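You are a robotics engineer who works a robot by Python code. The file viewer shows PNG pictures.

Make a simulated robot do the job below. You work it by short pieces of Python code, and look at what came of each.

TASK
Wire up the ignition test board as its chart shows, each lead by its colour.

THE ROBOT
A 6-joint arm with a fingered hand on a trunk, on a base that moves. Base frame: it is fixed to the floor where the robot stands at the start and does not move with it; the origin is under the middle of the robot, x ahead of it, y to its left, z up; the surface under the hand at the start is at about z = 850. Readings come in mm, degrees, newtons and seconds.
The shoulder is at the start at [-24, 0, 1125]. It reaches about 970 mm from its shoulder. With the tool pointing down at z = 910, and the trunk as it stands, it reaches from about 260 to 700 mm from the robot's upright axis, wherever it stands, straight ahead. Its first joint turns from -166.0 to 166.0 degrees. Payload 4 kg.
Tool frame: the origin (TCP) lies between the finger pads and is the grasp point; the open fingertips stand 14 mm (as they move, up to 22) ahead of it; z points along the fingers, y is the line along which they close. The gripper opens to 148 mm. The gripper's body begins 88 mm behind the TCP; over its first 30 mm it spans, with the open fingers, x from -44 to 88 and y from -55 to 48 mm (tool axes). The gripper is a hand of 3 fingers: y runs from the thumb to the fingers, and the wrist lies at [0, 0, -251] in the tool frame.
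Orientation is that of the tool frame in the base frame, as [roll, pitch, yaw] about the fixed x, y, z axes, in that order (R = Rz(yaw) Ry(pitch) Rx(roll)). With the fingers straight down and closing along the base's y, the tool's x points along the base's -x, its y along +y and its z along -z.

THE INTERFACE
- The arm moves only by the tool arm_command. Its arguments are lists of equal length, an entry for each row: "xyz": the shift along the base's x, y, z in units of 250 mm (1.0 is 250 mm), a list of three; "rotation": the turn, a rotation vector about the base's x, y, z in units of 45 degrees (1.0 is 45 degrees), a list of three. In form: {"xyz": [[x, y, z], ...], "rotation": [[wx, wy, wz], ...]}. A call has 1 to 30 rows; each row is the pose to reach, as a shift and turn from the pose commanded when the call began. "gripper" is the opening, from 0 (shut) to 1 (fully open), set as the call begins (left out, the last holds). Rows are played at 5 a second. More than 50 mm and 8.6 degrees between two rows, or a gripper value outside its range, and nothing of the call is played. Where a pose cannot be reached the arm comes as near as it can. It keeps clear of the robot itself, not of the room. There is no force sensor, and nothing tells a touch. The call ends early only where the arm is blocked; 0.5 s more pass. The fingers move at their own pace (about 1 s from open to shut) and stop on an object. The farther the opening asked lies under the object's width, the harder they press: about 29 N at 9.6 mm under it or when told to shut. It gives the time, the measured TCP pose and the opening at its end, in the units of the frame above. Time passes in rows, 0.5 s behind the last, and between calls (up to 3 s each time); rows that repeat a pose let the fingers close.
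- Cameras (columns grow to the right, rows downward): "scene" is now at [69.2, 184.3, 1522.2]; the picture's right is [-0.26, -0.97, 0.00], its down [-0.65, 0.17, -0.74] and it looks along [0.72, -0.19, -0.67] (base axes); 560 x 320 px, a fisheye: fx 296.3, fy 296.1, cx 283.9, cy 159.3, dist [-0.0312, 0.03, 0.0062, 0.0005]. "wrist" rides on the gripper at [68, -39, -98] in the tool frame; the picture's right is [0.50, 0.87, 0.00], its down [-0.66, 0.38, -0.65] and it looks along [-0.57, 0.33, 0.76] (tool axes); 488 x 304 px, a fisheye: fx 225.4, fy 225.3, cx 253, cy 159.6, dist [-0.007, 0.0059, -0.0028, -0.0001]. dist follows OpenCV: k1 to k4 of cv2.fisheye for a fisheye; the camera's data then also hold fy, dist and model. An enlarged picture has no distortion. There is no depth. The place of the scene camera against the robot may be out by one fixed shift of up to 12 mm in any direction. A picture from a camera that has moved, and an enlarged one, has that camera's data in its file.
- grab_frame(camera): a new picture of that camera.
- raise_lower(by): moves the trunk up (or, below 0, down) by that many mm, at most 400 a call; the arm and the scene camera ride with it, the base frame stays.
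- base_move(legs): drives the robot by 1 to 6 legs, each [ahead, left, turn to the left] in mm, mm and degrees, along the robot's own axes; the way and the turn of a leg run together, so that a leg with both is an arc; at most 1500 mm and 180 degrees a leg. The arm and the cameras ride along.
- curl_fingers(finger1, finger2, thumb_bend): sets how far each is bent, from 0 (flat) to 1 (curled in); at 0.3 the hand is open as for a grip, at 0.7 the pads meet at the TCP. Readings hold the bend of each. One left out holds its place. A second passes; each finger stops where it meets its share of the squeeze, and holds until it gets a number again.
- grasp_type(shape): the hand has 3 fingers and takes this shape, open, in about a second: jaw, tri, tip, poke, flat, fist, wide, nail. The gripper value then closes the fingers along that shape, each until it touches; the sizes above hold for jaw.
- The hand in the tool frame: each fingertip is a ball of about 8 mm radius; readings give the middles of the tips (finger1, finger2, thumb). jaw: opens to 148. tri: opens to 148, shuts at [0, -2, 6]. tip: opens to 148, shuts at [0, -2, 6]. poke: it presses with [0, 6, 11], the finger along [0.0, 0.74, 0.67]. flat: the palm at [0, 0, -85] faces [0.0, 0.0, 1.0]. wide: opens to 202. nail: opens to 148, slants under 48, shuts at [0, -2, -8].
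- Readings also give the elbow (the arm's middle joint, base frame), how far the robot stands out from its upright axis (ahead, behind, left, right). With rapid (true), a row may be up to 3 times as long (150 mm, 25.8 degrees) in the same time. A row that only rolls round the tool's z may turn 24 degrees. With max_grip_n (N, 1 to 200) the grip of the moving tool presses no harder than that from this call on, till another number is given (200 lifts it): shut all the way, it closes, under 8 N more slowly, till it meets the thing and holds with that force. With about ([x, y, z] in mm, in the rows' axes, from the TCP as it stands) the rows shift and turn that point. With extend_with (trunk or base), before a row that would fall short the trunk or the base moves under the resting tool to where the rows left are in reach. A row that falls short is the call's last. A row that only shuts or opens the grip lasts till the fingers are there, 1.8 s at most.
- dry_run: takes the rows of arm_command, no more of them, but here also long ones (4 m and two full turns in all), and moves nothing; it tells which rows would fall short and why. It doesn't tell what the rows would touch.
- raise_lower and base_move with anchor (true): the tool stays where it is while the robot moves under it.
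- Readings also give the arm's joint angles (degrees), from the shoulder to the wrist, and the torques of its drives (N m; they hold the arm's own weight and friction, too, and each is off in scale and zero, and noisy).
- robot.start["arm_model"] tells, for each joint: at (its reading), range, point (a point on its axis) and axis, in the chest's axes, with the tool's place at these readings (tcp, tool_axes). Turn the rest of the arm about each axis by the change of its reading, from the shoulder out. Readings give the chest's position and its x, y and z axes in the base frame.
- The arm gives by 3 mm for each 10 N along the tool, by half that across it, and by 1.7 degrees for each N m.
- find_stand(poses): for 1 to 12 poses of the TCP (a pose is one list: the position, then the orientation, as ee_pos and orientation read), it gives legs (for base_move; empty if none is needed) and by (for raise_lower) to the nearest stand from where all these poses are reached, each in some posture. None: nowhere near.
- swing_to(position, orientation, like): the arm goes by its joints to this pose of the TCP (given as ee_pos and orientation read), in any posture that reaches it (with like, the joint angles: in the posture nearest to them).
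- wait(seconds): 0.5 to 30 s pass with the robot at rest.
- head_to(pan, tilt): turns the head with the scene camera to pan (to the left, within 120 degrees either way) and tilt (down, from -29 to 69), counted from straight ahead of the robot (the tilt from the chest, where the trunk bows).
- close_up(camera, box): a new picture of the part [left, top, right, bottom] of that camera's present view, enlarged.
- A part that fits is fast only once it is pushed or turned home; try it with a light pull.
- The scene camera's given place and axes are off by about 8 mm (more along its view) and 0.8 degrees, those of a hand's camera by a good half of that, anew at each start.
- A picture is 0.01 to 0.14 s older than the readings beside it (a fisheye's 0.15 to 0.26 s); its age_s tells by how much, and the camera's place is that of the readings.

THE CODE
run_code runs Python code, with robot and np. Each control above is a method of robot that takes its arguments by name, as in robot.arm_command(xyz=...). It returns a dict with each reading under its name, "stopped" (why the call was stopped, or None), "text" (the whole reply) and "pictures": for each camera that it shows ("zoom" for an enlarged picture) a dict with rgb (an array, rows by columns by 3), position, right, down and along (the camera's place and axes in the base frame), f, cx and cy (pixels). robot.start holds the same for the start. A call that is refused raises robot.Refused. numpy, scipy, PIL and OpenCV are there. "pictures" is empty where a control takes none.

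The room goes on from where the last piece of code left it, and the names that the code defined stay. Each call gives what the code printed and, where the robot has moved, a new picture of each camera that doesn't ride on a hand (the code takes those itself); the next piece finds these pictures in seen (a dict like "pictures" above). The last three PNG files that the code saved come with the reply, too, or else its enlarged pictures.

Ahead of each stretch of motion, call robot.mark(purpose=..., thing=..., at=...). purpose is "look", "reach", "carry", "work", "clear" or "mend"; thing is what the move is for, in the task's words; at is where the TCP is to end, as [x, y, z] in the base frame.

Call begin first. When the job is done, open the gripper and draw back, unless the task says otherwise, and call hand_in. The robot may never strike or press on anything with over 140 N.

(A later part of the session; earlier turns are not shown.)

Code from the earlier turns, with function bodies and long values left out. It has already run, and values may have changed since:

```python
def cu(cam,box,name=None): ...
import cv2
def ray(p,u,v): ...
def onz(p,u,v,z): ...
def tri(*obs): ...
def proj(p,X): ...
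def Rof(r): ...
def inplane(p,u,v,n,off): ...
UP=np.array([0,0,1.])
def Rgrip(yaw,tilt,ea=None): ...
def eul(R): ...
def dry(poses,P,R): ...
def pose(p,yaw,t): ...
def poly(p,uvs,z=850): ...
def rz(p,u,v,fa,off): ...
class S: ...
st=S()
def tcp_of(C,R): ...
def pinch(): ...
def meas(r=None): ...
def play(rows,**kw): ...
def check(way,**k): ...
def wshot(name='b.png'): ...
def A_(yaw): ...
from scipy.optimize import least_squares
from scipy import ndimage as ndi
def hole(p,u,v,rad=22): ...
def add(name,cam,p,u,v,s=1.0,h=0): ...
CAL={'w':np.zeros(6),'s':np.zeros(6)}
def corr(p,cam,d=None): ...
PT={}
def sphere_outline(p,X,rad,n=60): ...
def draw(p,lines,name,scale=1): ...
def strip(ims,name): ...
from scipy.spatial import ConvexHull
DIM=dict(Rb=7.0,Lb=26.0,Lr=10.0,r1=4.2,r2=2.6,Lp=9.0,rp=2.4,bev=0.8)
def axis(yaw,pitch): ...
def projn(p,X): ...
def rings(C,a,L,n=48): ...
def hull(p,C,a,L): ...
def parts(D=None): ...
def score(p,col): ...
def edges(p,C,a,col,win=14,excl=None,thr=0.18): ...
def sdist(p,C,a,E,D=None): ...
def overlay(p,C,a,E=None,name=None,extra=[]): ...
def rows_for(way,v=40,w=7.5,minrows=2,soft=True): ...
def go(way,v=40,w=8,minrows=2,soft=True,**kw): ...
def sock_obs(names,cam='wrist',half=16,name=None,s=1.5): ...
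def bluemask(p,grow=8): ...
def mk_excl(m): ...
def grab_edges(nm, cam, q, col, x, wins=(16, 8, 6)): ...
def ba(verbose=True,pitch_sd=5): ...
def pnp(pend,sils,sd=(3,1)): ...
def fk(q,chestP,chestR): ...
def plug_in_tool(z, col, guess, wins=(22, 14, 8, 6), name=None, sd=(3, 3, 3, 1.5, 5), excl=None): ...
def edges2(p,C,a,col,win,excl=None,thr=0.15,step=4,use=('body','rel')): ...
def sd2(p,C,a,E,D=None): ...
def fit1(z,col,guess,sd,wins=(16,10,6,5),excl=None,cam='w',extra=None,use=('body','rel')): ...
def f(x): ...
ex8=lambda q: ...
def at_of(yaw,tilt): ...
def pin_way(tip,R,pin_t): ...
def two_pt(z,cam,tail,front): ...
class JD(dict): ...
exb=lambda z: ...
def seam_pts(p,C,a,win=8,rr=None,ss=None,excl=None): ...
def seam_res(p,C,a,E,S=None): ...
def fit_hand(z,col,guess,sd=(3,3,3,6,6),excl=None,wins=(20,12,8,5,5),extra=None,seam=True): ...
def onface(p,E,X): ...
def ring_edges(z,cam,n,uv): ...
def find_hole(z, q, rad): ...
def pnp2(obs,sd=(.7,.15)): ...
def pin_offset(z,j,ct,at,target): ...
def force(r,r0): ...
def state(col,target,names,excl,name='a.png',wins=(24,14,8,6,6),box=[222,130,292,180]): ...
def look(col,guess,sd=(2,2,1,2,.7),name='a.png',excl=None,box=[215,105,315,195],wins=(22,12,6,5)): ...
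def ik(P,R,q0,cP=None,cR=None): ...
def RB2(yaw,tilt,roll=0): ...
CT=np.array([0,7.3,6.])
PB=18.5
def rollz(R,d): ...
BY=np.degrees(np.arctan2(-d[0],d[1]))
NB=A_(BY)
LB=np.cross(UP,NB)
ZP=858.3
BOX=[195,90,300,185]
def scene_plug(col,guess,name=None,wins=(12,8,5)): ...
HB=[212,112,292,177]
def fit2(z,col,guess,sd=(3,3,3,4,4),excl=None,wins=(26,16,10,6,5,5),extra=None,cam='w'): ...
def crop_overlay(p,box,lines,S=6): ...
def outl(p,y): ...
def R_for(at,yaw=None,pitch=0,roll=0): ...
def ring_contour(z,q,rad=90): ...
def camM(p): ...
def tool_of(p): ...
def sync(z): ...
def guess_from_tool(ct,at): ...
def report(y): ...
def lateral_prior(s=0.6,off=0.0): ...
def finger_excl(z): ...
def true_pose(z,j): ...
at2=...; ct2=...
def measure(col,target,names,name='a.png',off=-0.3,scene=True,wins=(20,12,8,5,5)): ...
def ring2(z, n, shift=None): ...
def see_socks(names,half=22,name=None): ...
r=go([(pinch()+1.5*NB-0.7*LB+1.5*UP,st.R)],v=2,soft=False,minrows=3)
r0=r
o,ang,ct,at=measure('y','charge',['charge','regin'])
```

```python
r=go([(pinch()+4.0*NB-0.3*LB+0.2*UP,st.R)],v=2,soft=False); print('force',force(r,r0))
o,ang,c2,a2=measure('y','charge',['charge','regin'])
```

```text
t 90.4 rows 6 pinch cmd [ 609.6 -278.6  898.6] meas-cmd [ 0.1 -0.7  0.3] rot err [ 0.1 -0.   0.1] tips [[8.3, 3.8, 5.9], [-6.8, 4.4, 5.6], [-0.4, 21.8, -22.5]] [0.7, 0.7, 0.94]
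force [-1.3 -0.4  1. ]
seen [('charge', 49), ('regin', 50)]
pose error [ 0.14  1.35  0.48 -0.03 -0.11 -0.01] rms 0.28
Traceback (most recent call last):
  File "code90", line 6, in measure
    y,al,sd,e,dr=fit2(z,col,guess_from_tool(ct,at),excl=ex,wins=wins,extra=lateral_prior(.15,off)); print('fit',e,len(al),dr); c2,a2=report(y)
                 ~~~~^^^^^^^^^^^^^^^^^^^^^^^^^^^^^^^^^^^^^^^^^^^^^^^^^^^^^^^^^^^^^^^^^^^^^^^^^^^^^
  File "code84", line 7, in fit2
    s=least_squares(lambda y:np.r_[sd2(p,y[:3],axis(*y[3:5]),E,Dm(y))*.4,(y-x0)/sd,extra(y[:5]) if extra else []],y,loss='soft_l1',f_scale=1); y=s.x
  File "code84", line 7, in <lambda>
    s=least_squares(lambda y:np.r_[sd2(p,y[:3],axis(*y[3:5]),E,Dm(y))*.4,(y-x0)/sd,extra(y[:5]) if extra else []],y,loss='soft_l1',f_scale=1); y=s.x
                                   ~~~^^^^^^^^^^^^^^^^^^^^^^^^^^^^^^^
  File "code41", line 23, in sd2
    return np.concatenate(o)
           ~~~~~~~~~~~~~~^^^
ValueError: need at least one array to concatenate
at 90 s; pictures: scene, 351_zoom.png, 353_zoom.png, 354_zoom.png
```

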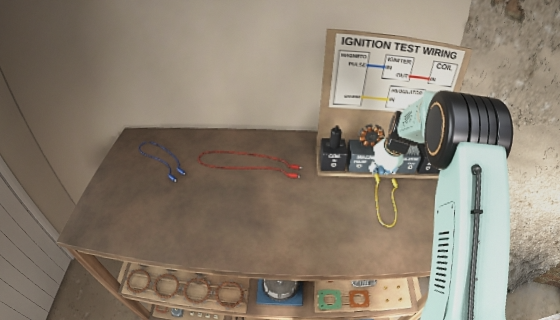

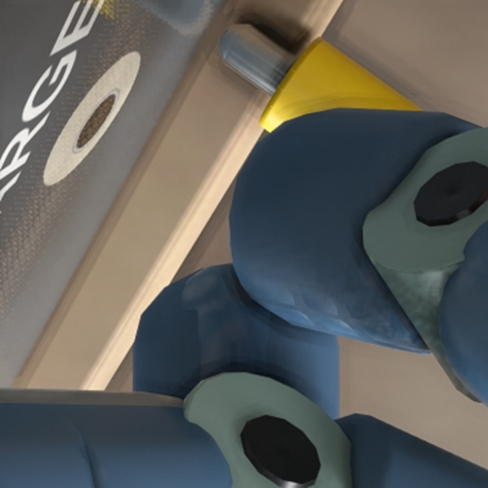

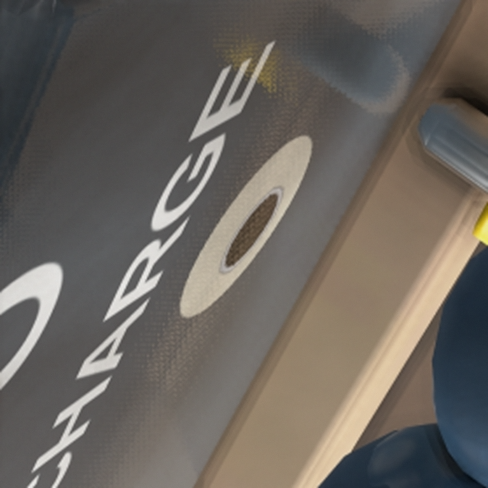

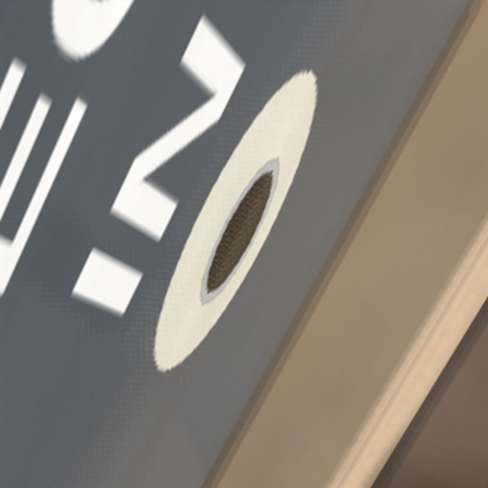

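```python
import inspect
z=robot.grab_frame(camera='wrist')['pictures']['wrist']
s=robot.grab_frame(camera='scene')['pictures']['scene']
from PIL import Image
Image.fromarray(z['rgb']).resize((976,608),Image.LANCZOS).save('w.png')
Image.fromarray(s['rgb']).resize((1120,640),Image.LANCZOS).save('s.png')
print(st.r['text'])
```

```text
time: 90.4
ee_pos: [613.8, -280.7, 907.3]
orientation: [-156.4, 0.1, -109.2]
finger_gap: 20.3
shape: fingers
bend: [0.7, 0.7, 0.94]
fingertips: [[8.3, 3.8, 5.9], [-6.8, 4.4, 5.6], [-0.4, 21.8, -22.5]]
joint angles: [24.8, 43.4, 0.0, 80.9, 12.0, 25.8, 165.5]
joint torques: [2.16, -23.67, -0.26, -6.5, 0.09, -0.43, -0.05]
elbow: [262.6, -118.8, 1334.2]
joints allow a turn about the tool's z of: [0.0, -340.0]
trunk travel left (down, up): [-275.0, 42.0]
robot x, y, heading: [-1.8, -1.2, -0.1]
stands out: [640.0, 278.0, 353.0, 370.0]
chest position: [-54.6, -0.8, 1129.7]
chest axes: [[0.9912, 0.0, -0.1322], [0.0, 1.0, 0.0], [0.1322, 0.0, 0.9912]]
head pan, tilt: [-14.8, 42.1]
at 90 s; pictures: w.png, s.png
```

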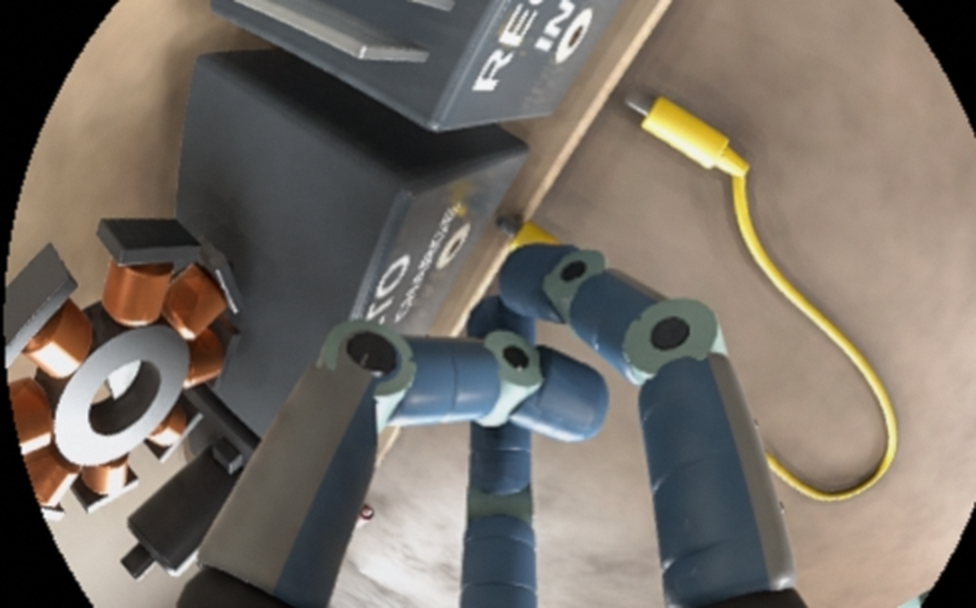

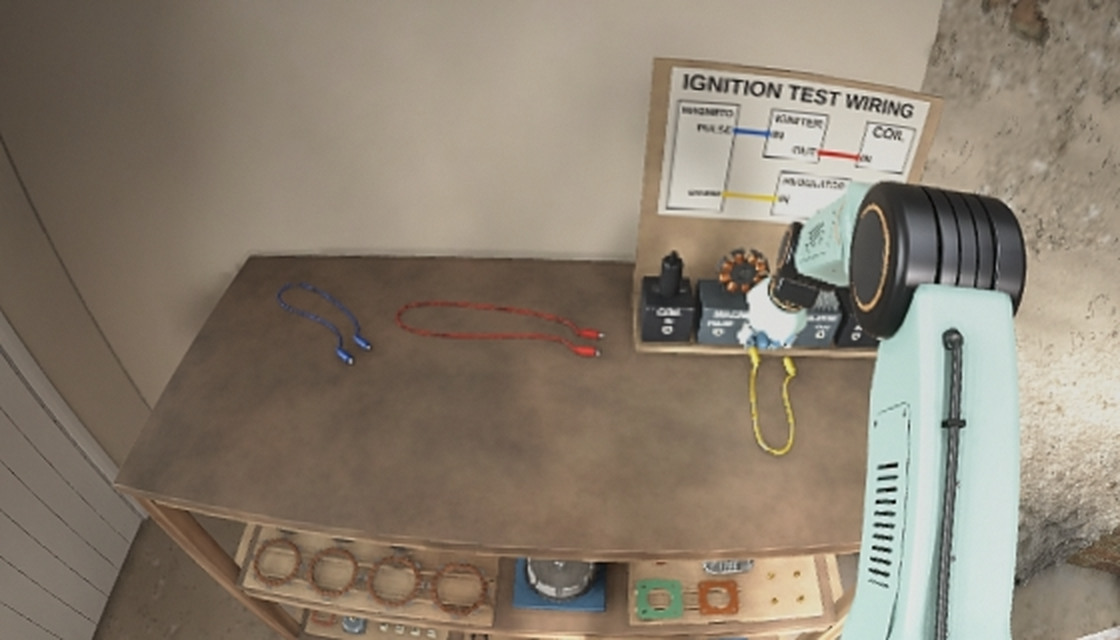

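```python
z1=cu('wrist',[170,100,350,235],'a.png')
sc=robot.grab_frame(camera='scene')['pictures']['scene']
z2=cu('scene',[360,155,410,200],'b.png')
z3=cu('wrist',[215,85,295,140],'c.png')
print(z1['rgb'].shape,z2['rgb'].shape,z3['rgb'].shape)
print(robot.start['arm_model'].keys() if hasattr(robot.start['arm_model'],'keys') else type(robot.start['arm_model']))
```

```text
(488, 488, 3) (560, 560, 3) (488, 488, 3)
dict_keys(['at', 'range', 'point', 'axis', 'slides', 'tcp', 'tool_axes'])
at 90 s; pictures: a.png, b.png, c.png
```

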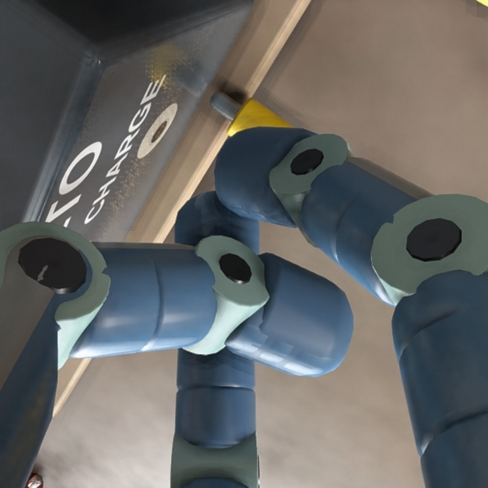

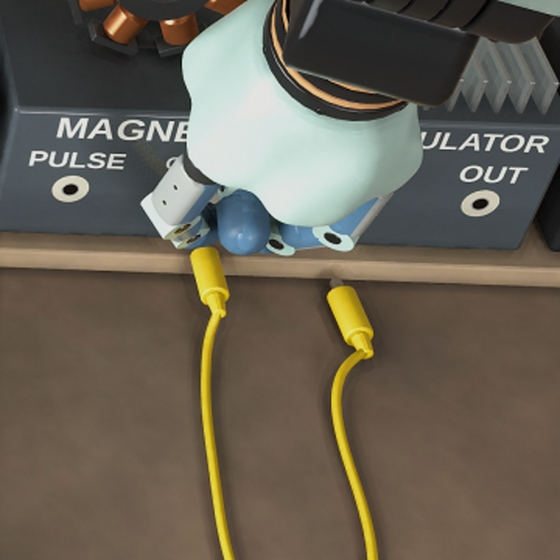

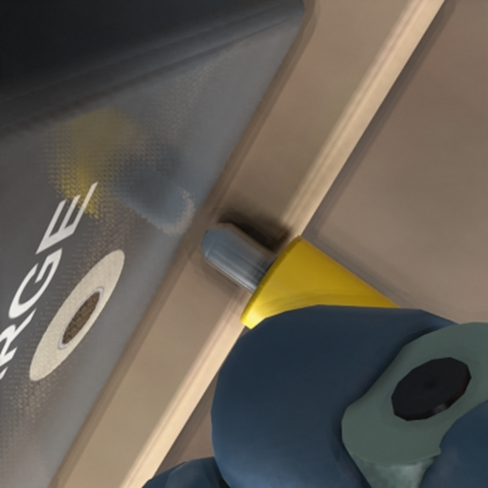

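```python
def ray_tool(z,u,v):
    p=corr(z,'w'); P,R=tool_of(z)
    d=np.array(p['along'])+np.array(p['right'])*(u-p['cx'])/p['f']+np.array(p['down'])*(v-p['cy'])/p['f']
    return R.T@(np.array(p['position'])-P),R.T@d
def on_finger(z,u,v,ang,off):
    o,d=ray_tool(z,u,v); e=np.array([np.cos(np.radians(ang)),np.sin(np.radians(ang)),0]); n=np.array([-e[1],e[0],0]); 
    if n@o<0: n=-n
    t=(off-n@o)/(n@d); X=o+t*d; return np.round([X@e,X[2]],1)
for off in (8,10):
    print('off',off)
    print('f1 DIP',on_finger(z1,306,161,30,off),'PIP',on_finger(z1,434,240,30,off))
    print('th DIP',on_finger(z1,235,267,270,off),'PIP',on_finger(z1,52,265,270,off))
print('f1 tip outline',[on_finger(z1,u,v,30,0) for u,v in [(215,175),(222,148),(245,128),(280,127),(222,200),(250,217),(290,226)]])
print('th tip outline',[on_finger(z1,u,v,270,0) for u,v in [(353,325),(345,295),(320,275),(270,254),(343,360),(315,376),(270,371),(230,350)]])
```

```text
off 8
f1 DIP [ 23.7 -10.4] PIP [ 39.3 -40.8]
th DIP [  0.9 -27. ] PIP [ 31.  -41.5]
off 10
f1 DIP [ 24.3 -13.4] PIP [ 39.4 -42.7]
th DIP [  2.1 -29.3] PIP [ 31.2 -43.3]
f1 tip outline [array([-1.5, 12.2]), array([ 0.3, 22.7]), array([ 7.1, 26.8]), array([16.5, 19.3]), array([0.6, 1.2]), array([ 7.4, -8.8]), array([ 15.9, -16.5])]
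th tip outline [array([-33.1, -20.7]), array([-32.6, -12.4]), array([-26.2,  -9.3]), array([-12.8,  -9.4]), array([-28.4, -31.3]), array([-20.8, -37.6]), array([-10.8, -39.9]), array([ -2.7, -38.5])]
at 90 s; pictures: none, as the robot has not moved
```

```python
print(robot.start['arm_model']['range'])
obs,ims=see_socks(['charge','regin','regout']); j=pnp2(obs,sd=(1.0,.15))
pw=corr(z3,'w',CAL['w']+j); ps=corr(z2,'s')
fw=onz(pw,270,280,852+14.2); fs=onz(ps,205,251,852+14.2); ts=onz(ps,221,314,852+3.0)
print(fw,fs,ts,np.linalg.norm(fs-ts),(fw-PT['charge'])@NB,(fw-PT['charge'])@LB,np.degrees(np.arctan2(*(fs-ts)[[1,0]])))
```

```text
[[-164.0, 164.0], [-84.0, 118.0], [0.0, 0.0], [2.0, 147.0], [-164.0, 164.0], [-115.0, 115.0], [-172.0, 172.0]]
seen [('charge', 49), ('regin', 50)]
pose error [ 0.14  1.36  0.48 -0.03 -0.11 -0.  ] rms 0.28
[ 625.5 -284.8  866.2] [ 628.7 -287.6  866.2] [ 600.5 -283.1  855. ] 30.71189703659756 -11.008516382485695 -2.868952051182902 -9.054127939890435
at 90 s; pictures: 363_zoom.png, 364_zoom.png
```

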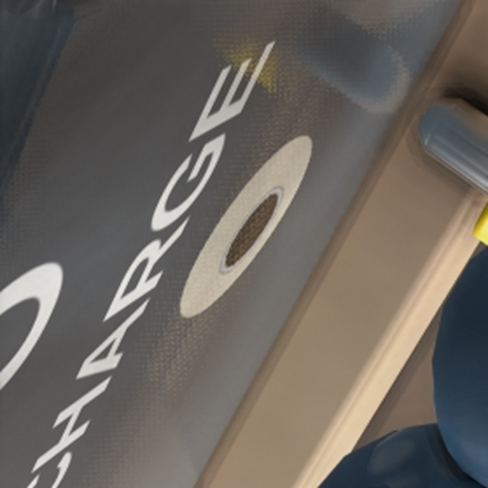

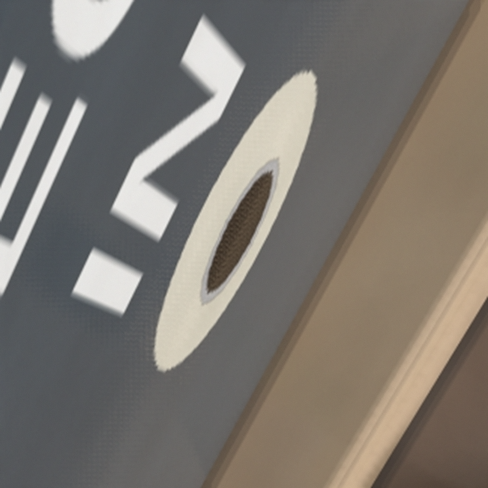

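```python
def fit_multi(views,col,guess,sd,wins=(14,8,5,5),extra=None):
    y=np.array(guess,float); x0=y.copy()
    for win in wins:
        Es=[edges2(p,y[:3],axis(*y[3:]),col,win,ex) for p,ex,w in views]
        s=least_squares(lambda y:np.r_[np.concatenate([sd2(p,y[:3],axis(*y[3:]),E)*w for (p,ex,w),E in zip(views,Es) if sum(len(e) for e in E.values())]),(y-x0)/sd,extra(y) if extra else []],y,loss='soft_l1',f_scale=.5); y=s.x
    return y,Es
a=axis(-9,18); g=np.r_[fw-12.9*a,-9,18]
y,Es=fit_multi([(pw,exb(z3),.4),(ps,exb(z2),.4)],'y',g,(3,3,1,5,2))
print(y)
strip([overlay(pw,y[:3],axis(*y[3:]),np.vstack(list(Es[0].values()))),overlay(ps,y[:3],axis(*y[3:]),np.vstack(list(Es[1].values())))],'a.png')
yA=y
```

```text
[ 613.7 -281.1  866.1  -20.     9.1]
at 90 s; pictures: a.png
```

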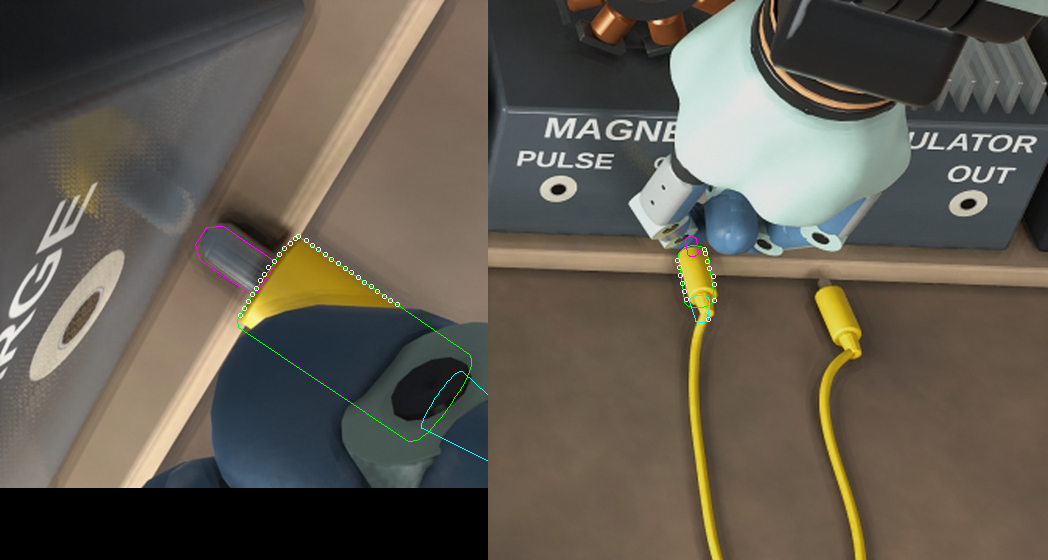

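```python
def dark_centroid(z,q,rad=9):
    g=z['rgb'].astype(float).mean(2); u,v=np.round(q).astype(int); best=None
    yy,xx=np.mgrid[0:g.shape[0],0:g.shape[1]]
    sm=ndi.gaussian_filter(g,rad*.35)-ndi.gaussian_filter(g,rad*1.1); m=(np.hypot(xx-u,yy-v)<rad*1.6)
    i=np.argmin(np.where(m,sm,1e9)); v,u=np.unravel_index(i,g.shape)
    for _ in range(4):
        m=np.hypot(xx-u,yy-v)<rad; w=np.clip(130-g,0,None)*m; u,v=(w*xx).sum()/w.sum(),(w*yy).sum()/w.sum()
    return np.array([u,v])
def scene_fix(z,names):
    p=corr(z,'s'); k=p['f']/np.linalg.norm(PT[names[0]]-p['position']); d=[]
    for n in names:
        q=proj(p,PT[n]); d.append(dark_centroid(z,q,4.6*k)-q)
    print('scene px/mm',round(k,2),'socket residuals',np.round(d,1)); d=np.mean(d,0); p=dict(p); p['cx']+=d[0]; p['cy']+=d[1]; return p
ps=scene_fix(z2,['pulse','regout'])
y,Es=fit_multi([(pw,exb(z3),.3),(ps,exb(z2),.5)],'y',g,(3,3,1,5,2),wins=(14,8,6,5,5))
print(y)
strip([overlay(pw,y[:3],axis(*y[3:]),np.vstack(list(Es[0].values()))),crop_overlay(ps,(150,220,270,340),outl(ps,y),4)],'a.png')
yA=y
```

```text
scene px/mm 2.17 socket residuals [[-0.  -0.6]
 [-0.7 -0.8]]
[ 613.3 -281.2  866.5  -17.     1.6]
at 90 s; pictures: a.png
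```

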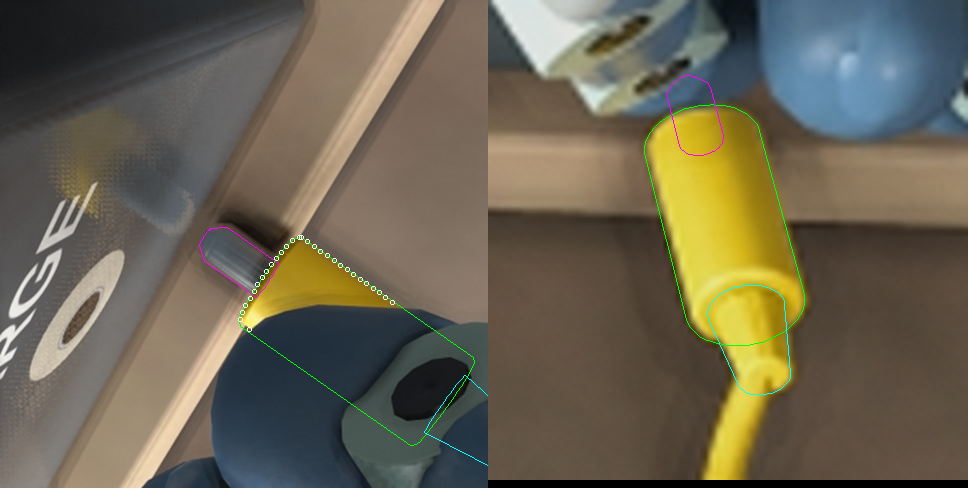

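```python
aA=axis(yA[3],0); tgt=yA[:3]-(PB-12.9)*aA
robot.mark(purpose='mend',thing='yellow lead plug',at=list(map(float,tgt)))
st.r=robot.curl_fingers(finger1=.62,finger2=.62); print(st.r['fingertips'],st.r['bend'])
Rk=RB2(yA[3],28,0)
print(ik(tcp_of(tgt,Rk),Rk,st.r['joint angles']))
r=go([(tgt+np.array([0,0,18.]),Rk)],v=12)
z=sync(cu('wrist',BOX)); obs,ims=see_socks(['charge','regin']); j=pnp2(obs,sd=(1.0,.15))
pw=corr(z,'w',CAL['w']+j)
zs=cu('scene',[360,155,410,200]); ps=scene_fix(zs,['pulse','regout'])
y,Es=fit_multi([(pw,exb(z),.4),(ps,exb(zs),.4)],'y',yA,(3,3,3,5,8),wins=(14,8,6,5,5))
print(y,r['joint angles'])
strip([overlay(pw,y[:3],axis(*y[3:]),np.vstack(list(Es[0].values()))),crop_overlay(ps,(150,220,270,340),outl(ps,y),4)],'a.png')
```

```text
[[20.2, 11.2, 5.7], [-19.6, 10.7, 6.6], [-0.1, 21.5, -21.9]] [0.62, 0.62, 0.91]
(array([ 25.1,  45. ,   0. ,  85.9,  24.9,  15.7, 150.5]), 0.0)
t 92.6 rows 3 pinch cmd [ 608.  -279.5  884.5] meas-cmd [ 0.1 -1.1  1.4] rot err [-0.   0.3 -0.1] tips [[20.2, 11.2, 5.7], [-19.6, 10.7, 6.6], [0.7, 20.4, -20.5]] [0.62, 0.62, 0.91]
seen [('charge', 59), ('regin', 38)]
pose error [-0.77  0.81  1.39  0.03 -0.15  0.  ] rms 0.3
scene px/mm 2.17 socket residuals [[-0.2 -0.6]
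 [-0.9 -0.8]]
[ 613.4 -280.9  866.   -16.1   -2.1] [25.3, 43.3, 0.0, 85.6, 21.6, 17.8, 153.7]
at 93 s; pictures: scene, a.png
```

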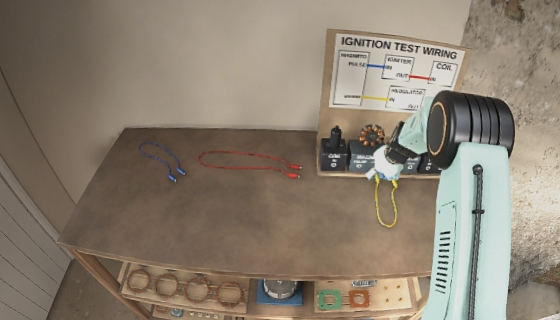

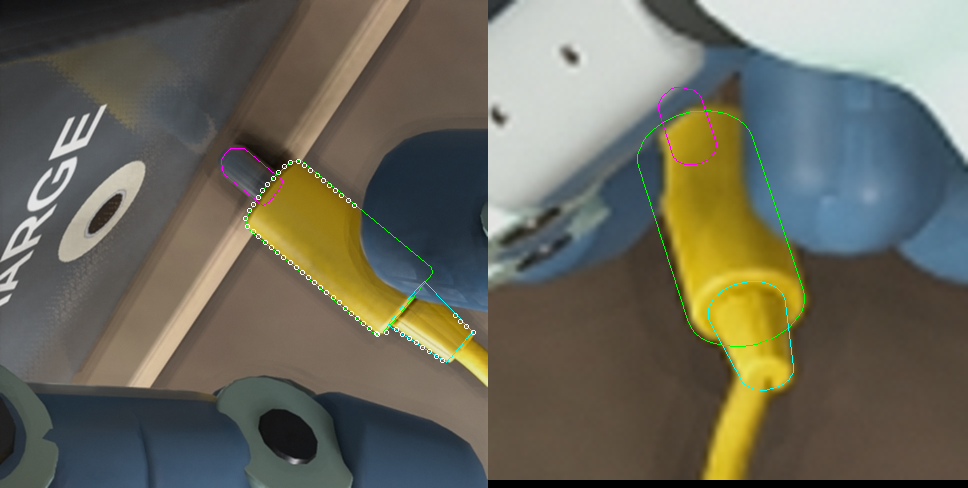

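```python
yA=y.copy(); aA=axis(yA[3],yA[4]); Pt,Rt_=true_pose(z,j); cur=Pt+Rt_@CT
tgt=yA[:3]-(PB-12.9)*aA-UP*1.0; print('true pinch',cur,'cmd',pinch(),'target',tgt)
Rk=RB2(yA[3],28,0)
r=go([(pinch()+tgt-cur,Rk)],v=10)
def where(col,guess,names,box=BOX,name='a.png',sd=(1,1,1,3,4),wins=(12,8,5,5),nm2=None):
    z=sync(cu('wrist',box)); obs,ims=see_socks(names); j=pnp2(obs,sd=(1.0,.15)); pw=corr(z,'w',CAL['w']+j); Pt,Rt_=true_pose(z,j)
    y,Es=fit_multi([(pw,exb(z),.4)],col,guess,sd,wins=wins)
    t=np.array(st.r['fingertips'])[:2]; W=Pt+t@Rt_.T; a=axis(*y[3:]); l=np.cross(UP,a); l/=np.linalg.norm(l); M=np.c_[a,l,np.cross(a,l)]
    with np.printoptions(precision=2): print('plug',y,'\ntips from plug (ahead,left,up)',(W-y[:3])@M,'CT',(Pt+Rt_@CT-y[:3])@M)
    ex=[(sphere_outline(pw,w_,8),'red') for w_ in W]
    overlay(pw,y[:3],axis(*y[3:]),np.vstack(list(Es[0].values())),name,extra=ex); return y,z,j
y,z,j=where('y',yA,['charge','regin'],sd=(.5,.5,.3,2,2))
```

```text
true pinch [ 609.3 -279.7  884.3] cmd [ 608.  -279.5  884.5] target [ 608.1 -279.4  865.2]
t 93.5 rows 4 pinch cmd [ 606.7 -279.2  865.4] meas-cmd [ 0.4 -1.2 -0.2] rot err [-0.1 -0.1 -0.1] tips [[20.2, 11.2, 5.7], [-19.6, 10.7, 6.6], [0.7, 20.4, -20.5]] [0.62, 0.62, 0.91]
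seen [('charge', 55), ('regin', 21)]
pose error [-0.64  0.13 -0.96  0.07 -0.02  0.04] rms 0.35
plug [ 613.65 -280.69  865.8   -15.93   -1.75] 
tips from plug (ahead,left,up) [[ -9.16 -20.62  -1.86]
 [ -8.05  19.17  -2.46]] CT [-5.52 -0.44 -0.21]
at 94 s; pictures: scene, a.png
```

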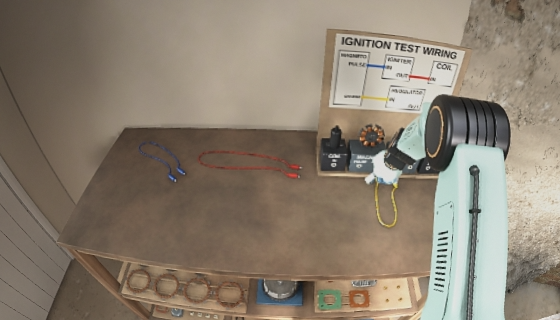

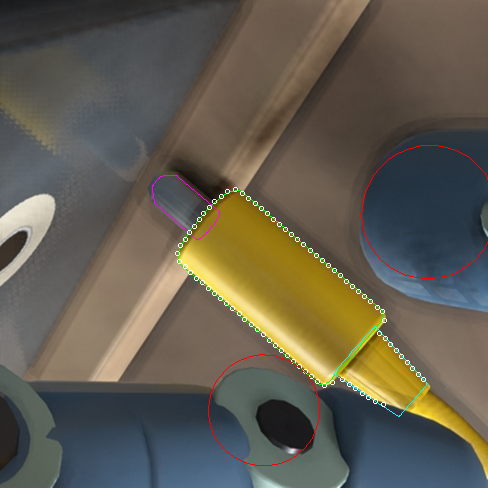

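```python
r=go([(pinch()-UP*1.3+LB*.4,Rk)],v=10,minrows=1)
st.r=robot.curl_fingers(finger1=.668,finger2=.668); print(st.r['time'],st.r['fingertips'],st.r['bend'])
y,z,j=where('y',yA,['charge','regin'],sd=(.7,.7,.3,2,2),box=HB)
```

```text
t 94.1 rows 2 pinch cmd [ 606.9 -278.9  864.1] meas-cmd [ 0.2 -0.3 -0. ] rot err [-0.1 -0.1 -0.1] tips [[20.2, 11.2, 5.7], [-19.6, 10.7, 6.6], [0.7, 20.4, -20.5]] [0.62, 0.62, 0.91]
94.9 [[13.4, 8.4, 5.2], [-14.2, 8.6, 5.7], [0.7, 20.4, -20.5]] [0.66, 0.66, 0.91]
seen [('charge', 55)]
pose error [-0.2   0.81  1.93  0.04 -0.07  0.08] rms 0.24
plug [ 614.6  -279.2   865.    -16.99   -0.23] 
tips from plug (ahead,left,up) [[ -7.33 -15.38  -1.14]
 [ -7.62  12.22  -1.78]] CT [-6.15 -1.96 -1.37]
at 95 s; pictures: scene, a.png
```

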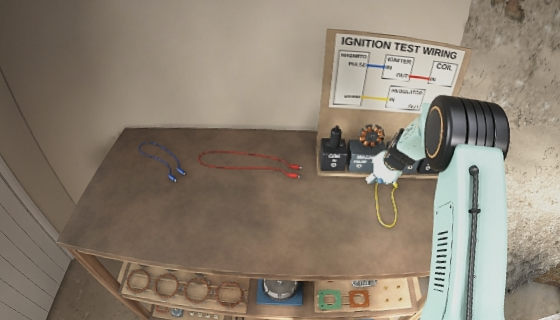

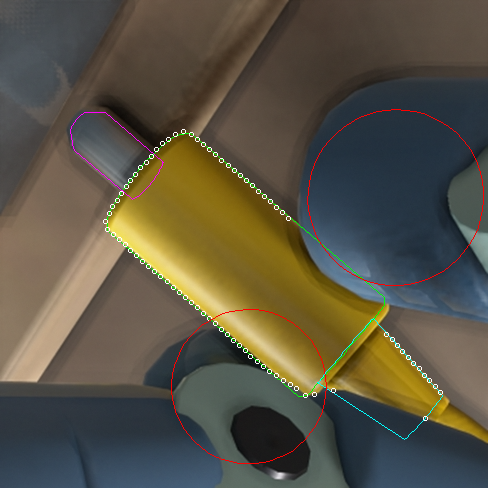

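```python
st.r=robot.curl_fingers(finger1=.682,finger2=.682); print(st.r['time'],st.r['fingertips'],st.r['bend'])
def inhand(col,name='a.png',guess=None,off=-0.3,box=None,wins=(16,10,6,5,5)):
    global ct,at
    z=sync(cu('wrist',box or HB)); ex,pol=finger_excl(z); e2=exb(z) if col!='b' else None
    exx=(lambda q: ex(q) or e2(q)) if e2 else ex
    y,al,sd,e,dr=fit2(z,col,guess_from_tool(ct,at) if guess is None else guess,excl=exx,wins=wins,extra=lateral_prior(.15,off)); print('fit',e,len(al),dr)
    ct,at=report(y); p=corr(z,'w'); t=np.array(st.r['fingertips'])[:2]
    im=overlay(p,y[:3],axis(*y[3:]),al,name,extra=[(sphere_outline(p,st.tp+st.tr@w_,8),'red') for w_ in t]); return z,im
Pt,Rt_=true_pose(z,j); ct=Rt_.T@(yA[:3]-Pt); at=Rt_.T@axis(*yA[3:])
zA,_=inhand('y')
```

```text
96.2 [[12.1, 5.5, 6.0], [-11.6, 6.5, 5.6], [0.7, 20.4, -20.5]] [0.67, 0.67, 0.91]
fit 0.54 122 -0.16
plug [ 614.2  -282.83  869.53  -16.76    1.19] tool [-0.01 -1.3   5.21] axis yaw/tilt in tool [ 0.61 26.79] from tips (ahead,left,up) [6.25 0.35 3.81]
at 96 s; pictures: scene, a.png
```

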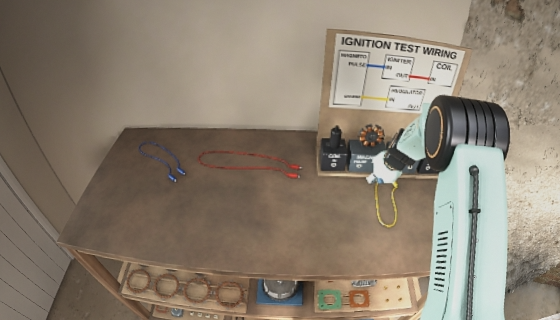

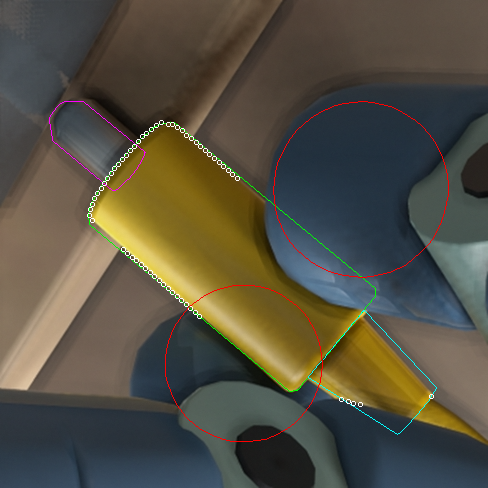

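```python
obs,ims=see_socks(['charge','regin','pulse','regout']); j=pnp2(obs,sd=(1.0,.15))
z=sync(cu('wrist',HB)); pw=corr(z,'w',CAL['w']+j); Pt,Rt_=true_pose(z,j); print('tool true-picture',Pt-st.tp,'true - cmd',Pt-st.P)
zs=cu('scene',[360,155,410,200]); ps=scene_fix(zs,['pulse','regout'])
ex,_=finger_excl(z); e2=exb(z); exx=lambda q: ex(q) or e2(q)
t=np.array(st.r['fingertips'])[:2]; W=Pt+t@Rt_.T
for zz_ in (864.5,866,867.5,869):
    g=yA.copy(); g[2]=zz_; g[:2]-=LB[:2]*.75*(zz_-865)
    y,Es=fit_multi([(pw,exx,.4)],'y',g,(3,3,.02,3,3),wins=(16,10,6,5,5)); a=axis(*y[3:]); l=np.cross(UP,a); l/=np.linalg.norm(l); M=np.c_[a,l,np.cross(a,l)]
    res=sd2(pw,y[:3],a,Es[0])
    with np.printoptions(precision=2): print(y,'rms',np.sqrt((res**2).mean()).round(2),len(res),'tips',((W-y[:3])@M).ravel())
    if zz_==866: y866=y
    if zz_==869: y869=y
strip([crop_overlay(ps,(150,220,270,340),[],4),crop_overlay(ps,(150,220,270,340),outl(ps,y866),4),crop_overlay(ps,(150,220,270,340),outl(ps,y869),4)],'a.png')
zf=cu('wrist',[195,85,265,155],'b.png')
```

```text
seen [('charge', 55), ('regin', 13)]
pose error [ 0.08  0.91  1.5   0.08 -0.14  0.05] rms 0.41
tool true-picture [ 0.2  1.4 -0.8] true - cmd [ 0.6 -0.5 -0.2]
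scene px/mm 2.17 socket residuals [[-0.2 -0.5]
 [-0.9 -2.3]]
[ 614.86 -279.03  864.5   -15.9     2.46] rms 1.82 54 tips [ -5.46 -14.5    0.58  -6.39   9.2    0.42]
[ 615.51 -280.11  866.    -16.04    1.21] rms 1.36 93 tips [ -6.4  -13.67  -1.02  -7.38  10.04  -1.2 ]
[ 614.82 -280.84  867.5   -15.41    0.4 ] rms 1.31 92 tips [ -6.07 -12.71  -2.61  -6.78  11.01  -2.81]
[ 614.1  -281.72  869.    -14.69    0.52] rms 1.45 88 tips [ -5.78 -11.59  -4.1   -6.19  12.13  -4.3 ]
at 96 s; pictures: a.png, b.png
```

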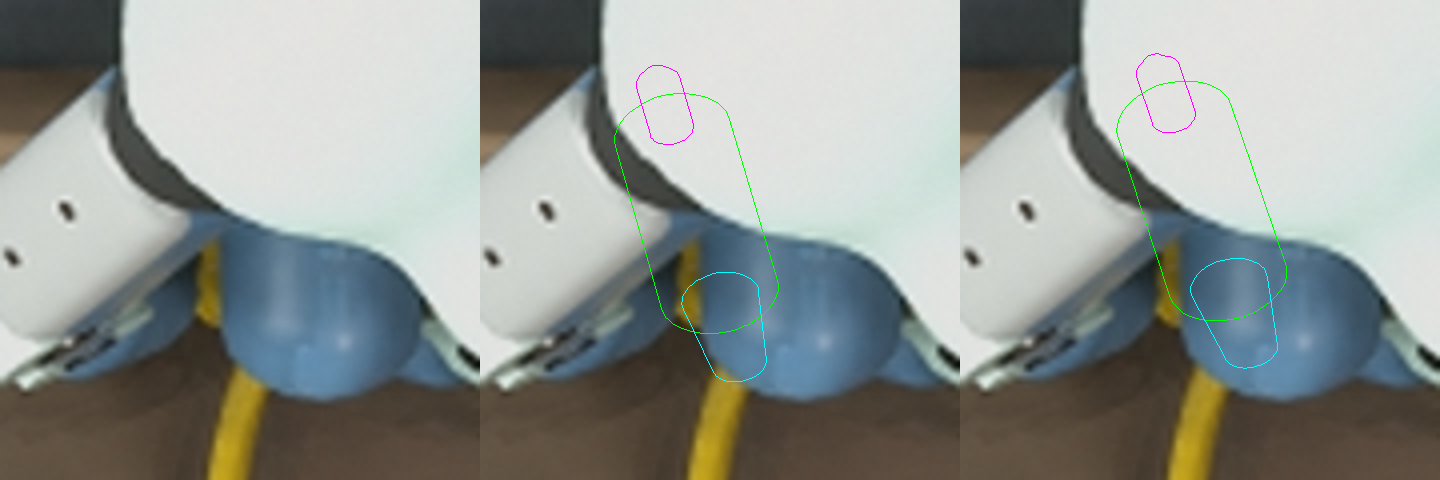

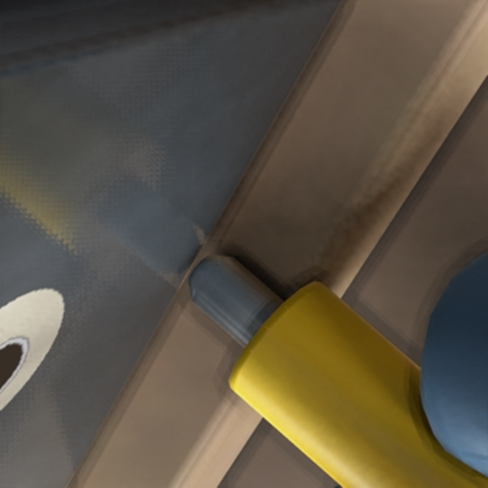

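```python
robot.mark(purpose='carry',thing='yellow lead plug to MAGNETO CHARGE',at=list(map(float,st.P+UP*27-NB*4)))
tipw=y866[:3]+22*axis(*y866[3:]); d=PT['charge']-5*NB-tipw; print(d@NB,d@LB,d[2])
p0=pinch()
r=go([(p0-NB*3+UP*6,Rk),(p0+d-UP*1.0,RB2(BY,28,0))],v=12)
zA,_=inhand('y')
zs=cu('scene',[360,150,410,195],'b.png')
```

```text
-5.0065678093274935 0.9051425779043772 27.752242919596142
t 97.6 rows 6 pinch cmd [ 602.3 -276.5  890.9] meas-cmd [ 1.5 -0.8  0.4] rot err [-0.1 -0.1 -0.2] tips [[12.1, 5.5, 6.0], [-11.9, 5.3, 6.4], [0.7, 20.4, -20.5]] [0.67, 0.67, 0.91]
fit 0.22 166 -0.25
plug [ 610.42 -279.26  896.36  -18.26    2.53] tool [-0.1  -2.04  4.71] axis yaw/tilt in tool [ 1.06 25.67] from tips (ahead,left,up) [6.05 0.31 4.56]
at 98 s; pictures: scene, a.png, b.png
```

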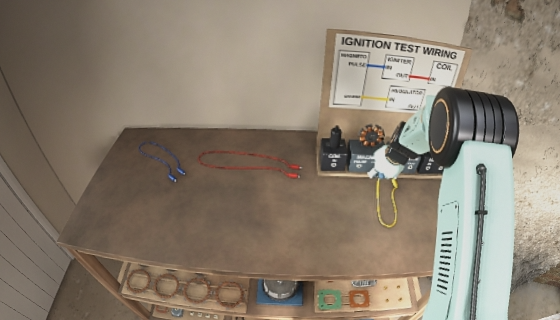

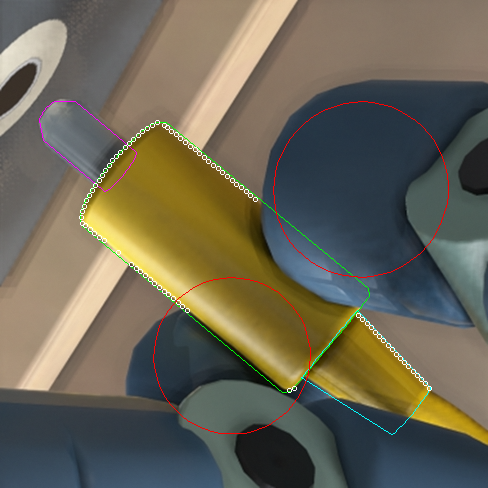

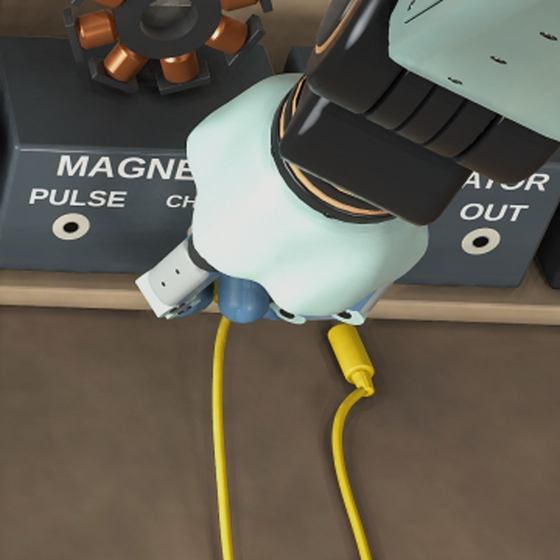

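```python
import cv2
zB,_=inhand('y',name='a.png')
def flow(za,zb,pts,half=22):
    A=cv2.cvtColor(za['rgb'],cv2.COLOR_RGB2GRAY); B=cv2.cvtColor(zb['rgb'],cv2.COLOR_RGB2GRAY)
    A=cv2.GaussianBlur(A,(0,0),1.2);B=cv2.GaussianBlur(B,(0,0),1.2)
    q,s_,e=cv2.calcOpticalFlowPyrLK(A,B,np.float32(pts).reshape(-1,1,2),None,winSize=(2*half+1,)*2,maxLevel=2)
    return q.reshape(-1,2)-np.array(pts)
print(flow(zA,zB,[(160,125),(85,218),(295,388),(428,390),(290,120),(135,380)]))
print(robot.grab_frame(camera='wrist')['text'][:300])
obs,ims=see_socks(['charge','regin','pulse','regout']); j=pnp2(obs,sd=(1.0,.15))
o,ang=pin_offset(zB,j,ct,at,'charge')
zf=cu('wrist',[190,85,300,185],'b.png')
```

```text
fit 0.27 165 -0.25
plug [ 610.4  -279.3   896.43  -18.4     2.77] tool [-0.05 -2.06  4.64] axis yaw/tilt in tool [ 1.19 25.43] from tips (ahead,left,up) [6.07 0.28 4.61]
[[ 0.2 -0.2]
 [ 0.2  0.1]
 [-0.  -0. ]
 [ 0.   0.2]
 [-0.1 -0.1]
 [-0.2 -0. ]]
taken
seen [('charge', 58), ('regin', 45)]
pose error [ 0.04 -0.17  1.05  0.05 -0.02 -0.04] rms 0.24
pin tip from socket (in,left,up) [-4.87 -2.14  2.34] axis (left,up) deg [-1.27  2.84]
at 98 s; pictures: a.png, b.png
```

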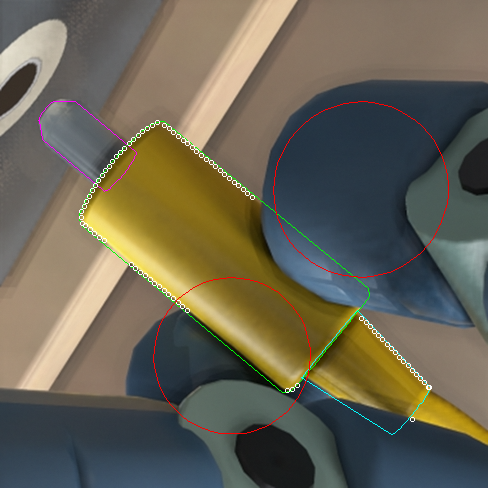

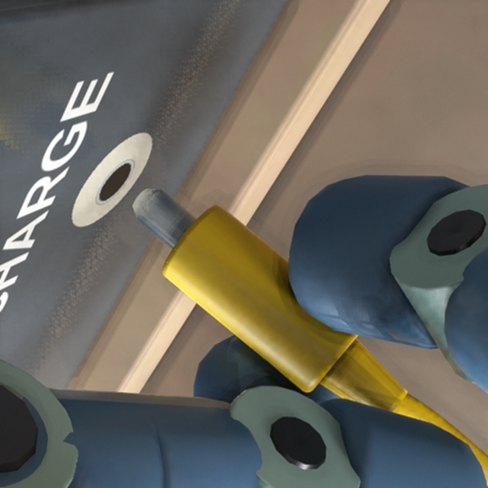

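```python
full=robot.grab_frame(camera='wrist')['pictures']['wrist']; pf=corr(full,'w',CAL['w']+j)
u,v=proj(pf,np.array([582,-338,ZP])); print(u,v)
zb=cu('wrist',[int(u-40),int(v-40),int(u+40),int(v+40)]); pb=corr(zb,'w',CAL['w']+j)
yB,Es=fit_multi([(pb,None,.4)],'y',[582,-338,ZP,-11,0],(6,6,.05,10,.5),wins=(40,25,12,6,5,5)); print(yB,np.linalg.norm(yB[:3]-pb['position']),pb['f'],zB['f'])
im1=overlay(pb,yB[:3],axis(*yB[3:]),None)
strip([Image.fromarray(zb['rgb']),im1],'a.png')
```

```text
341.00177690557217 62.57015286021871
[ 582.7 -335.8  858.3  -12.9    0. ] 143.21840630419268 894.9 1339.4
at 98 s; pictures: a.png
```

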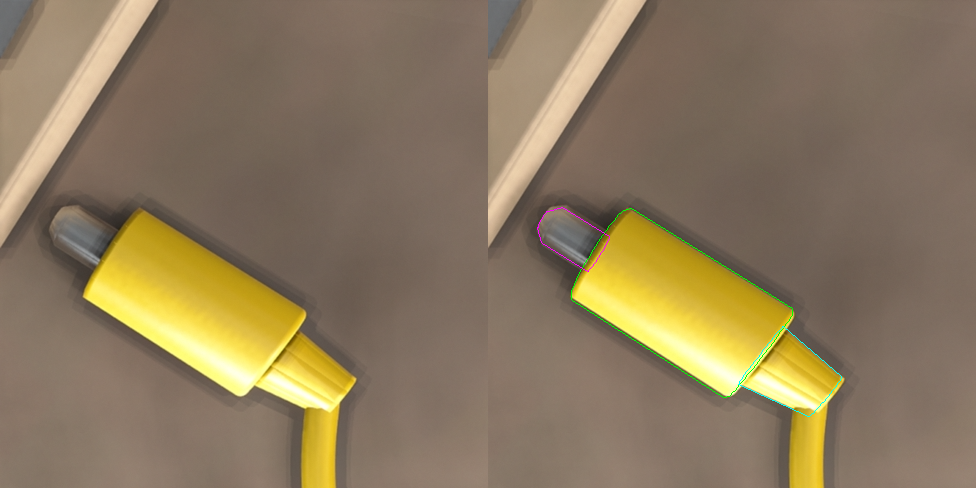

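```python
def chan(z,col):
    I=z['rgb'].astype(np.float32)
    return {'y':I[...,1]*.5+I[...,0]*.5-I[...,2],'r':I[...,0]-I[...,1]*.5-I[...,2]*.5,'b':I[...,2]-I[...,0]}[col]
def edges3(p,C,a,col,win,D=None,excl=None,step=3,mind=35):
    Pp=parts(D); Hs={k:hull(p,C,a,Pp[k]) for k in Pp}; sc=chan(p,col); out={}; t=np.arange(-win-5,win+5.01,.2)
    for k in ('body','rel'):
        H=Hs[k][0]; Hc=np.vstack([H,H[:1]]); L=np.r_[0,np.cumsum(np.linalg.norm(np.diff(Hc,axis=0),axis=1))]; o=[]
        for s in np.arange(0,L[-1],step):
            i=min(np.searchsorted(L,s,side='right')-1,len(H)-1); e=Hc[i+1]-Hc[i]; le=np.linalg.norm(e); q=Hc[i]+e/le*(s-L[i]); n=np.array([e[1],-e[0]])/le
            eq=Hs['rel' if k=='body' else 'body'][1]
            if (eq[:,:2]@q+eq[:,2]).max()<3: continue
            if excl is not None and excl(q): continue
            if not(win+8<q[0]<sc.shape[1]-win-8 and win+8<q[1]<sc.shape[0]-win-8): continue
            tt=np.array([-n[1],n[0]]); v=np.mean([ndi.map_coordinates(sc,[q[1]+t*n[1]+w*tt[1],q[0]+t*n[0]+w*tt[0]],order=1) for w in (-1,0,1)],0)
            g=v[:-10]-v[10:]; j_=np.argmax(g[20:-20])+25; hi,lo=v[j_-14],v[j_+14]
            if hi-lo<mind or lo>.55*hi: continue
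            w=v[j_-14:j_+15]; o.append(q+n*(t[j_-14]+.2*(np.clip((w-lo)/(hi-lo),0,1).sum()-.5)))
        out[k]=np.array(o).reshape(-1,2)
    return out
# size from B
yb=np.r_[yB[:2],yB[3],DIM['Rb'],DIM['Lb'],DIM['Lr'],DIM['r1'],DIM['r2']]
Db=lambda y:{**DIM,'Rb':y[3],'Lb':y[4],'Lr':y[5],'r1':y[6],'r2':y[7]}
for it in range(3):
    E=edges3(pb,np.r_[yb[:2],ZP],axis(yb[2],0),'y',4,Db(yb))
    s=least_squares(lambda y:sd2(pb,np.r_[y[:2],ZP],axis(y[2],0),E,Db(y)),yb,loss='soft_l1',f_scale=.4); yb=s.x
print('B',np.round(yb,2),len(s.fun),np.median(np.abs(s.fun)).round(2)); D2=Db(yb)
z=sync(zB); p=corr(z,'w'); ex,_=finger_excl(z); ya=guess_from_tool(ct,at)
for it in range(4):
    E=edges3(p,ya[:3],axis(*ya[3:]),'y',5,D2,excl=ex)
    s=least_squares(lambda y:sd2(p,y[:3],axis(*y[3:]),E,D2),ya,loss='soft_l1',f_scale=.4); ya=s.x
print(len(s.fun),np.median(np.abs(s.fun)).round(2),np.sqrt(np.diag(np.linalg.inv(s.jac.T@s.jac)))*.5); c2,a2=report(ya); pin_offset(z,j,c2,a2,'charge')
im=overlay(p,ya[:3],axis(*ya[3:]),np.vstack(list(E.values()))); im.resize((976,976),Image.LANCZOS).save('a.png')
```

```text
B [ 582.6 -335.9  -13.1    6.1   26.    10.1    4.     2.8] 229 0.11
187 0.21 [0.  0.  0.1 0.2 0.3]
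plug [ 610.74 -278.95  895.58  -19.26    3.96] tool [-0.49 -1.85  5.5 ] axis yaw/tilt in tool [ 2.05 24.24] from tips (ahead,left,up) [6.3  0.81 3.62]
pin tip from socket (in,left,up) [-4.69 -2.03  1.95] axis (left,up) deg [-2.13  4.03]
at 98 s; pictures: a.png
```

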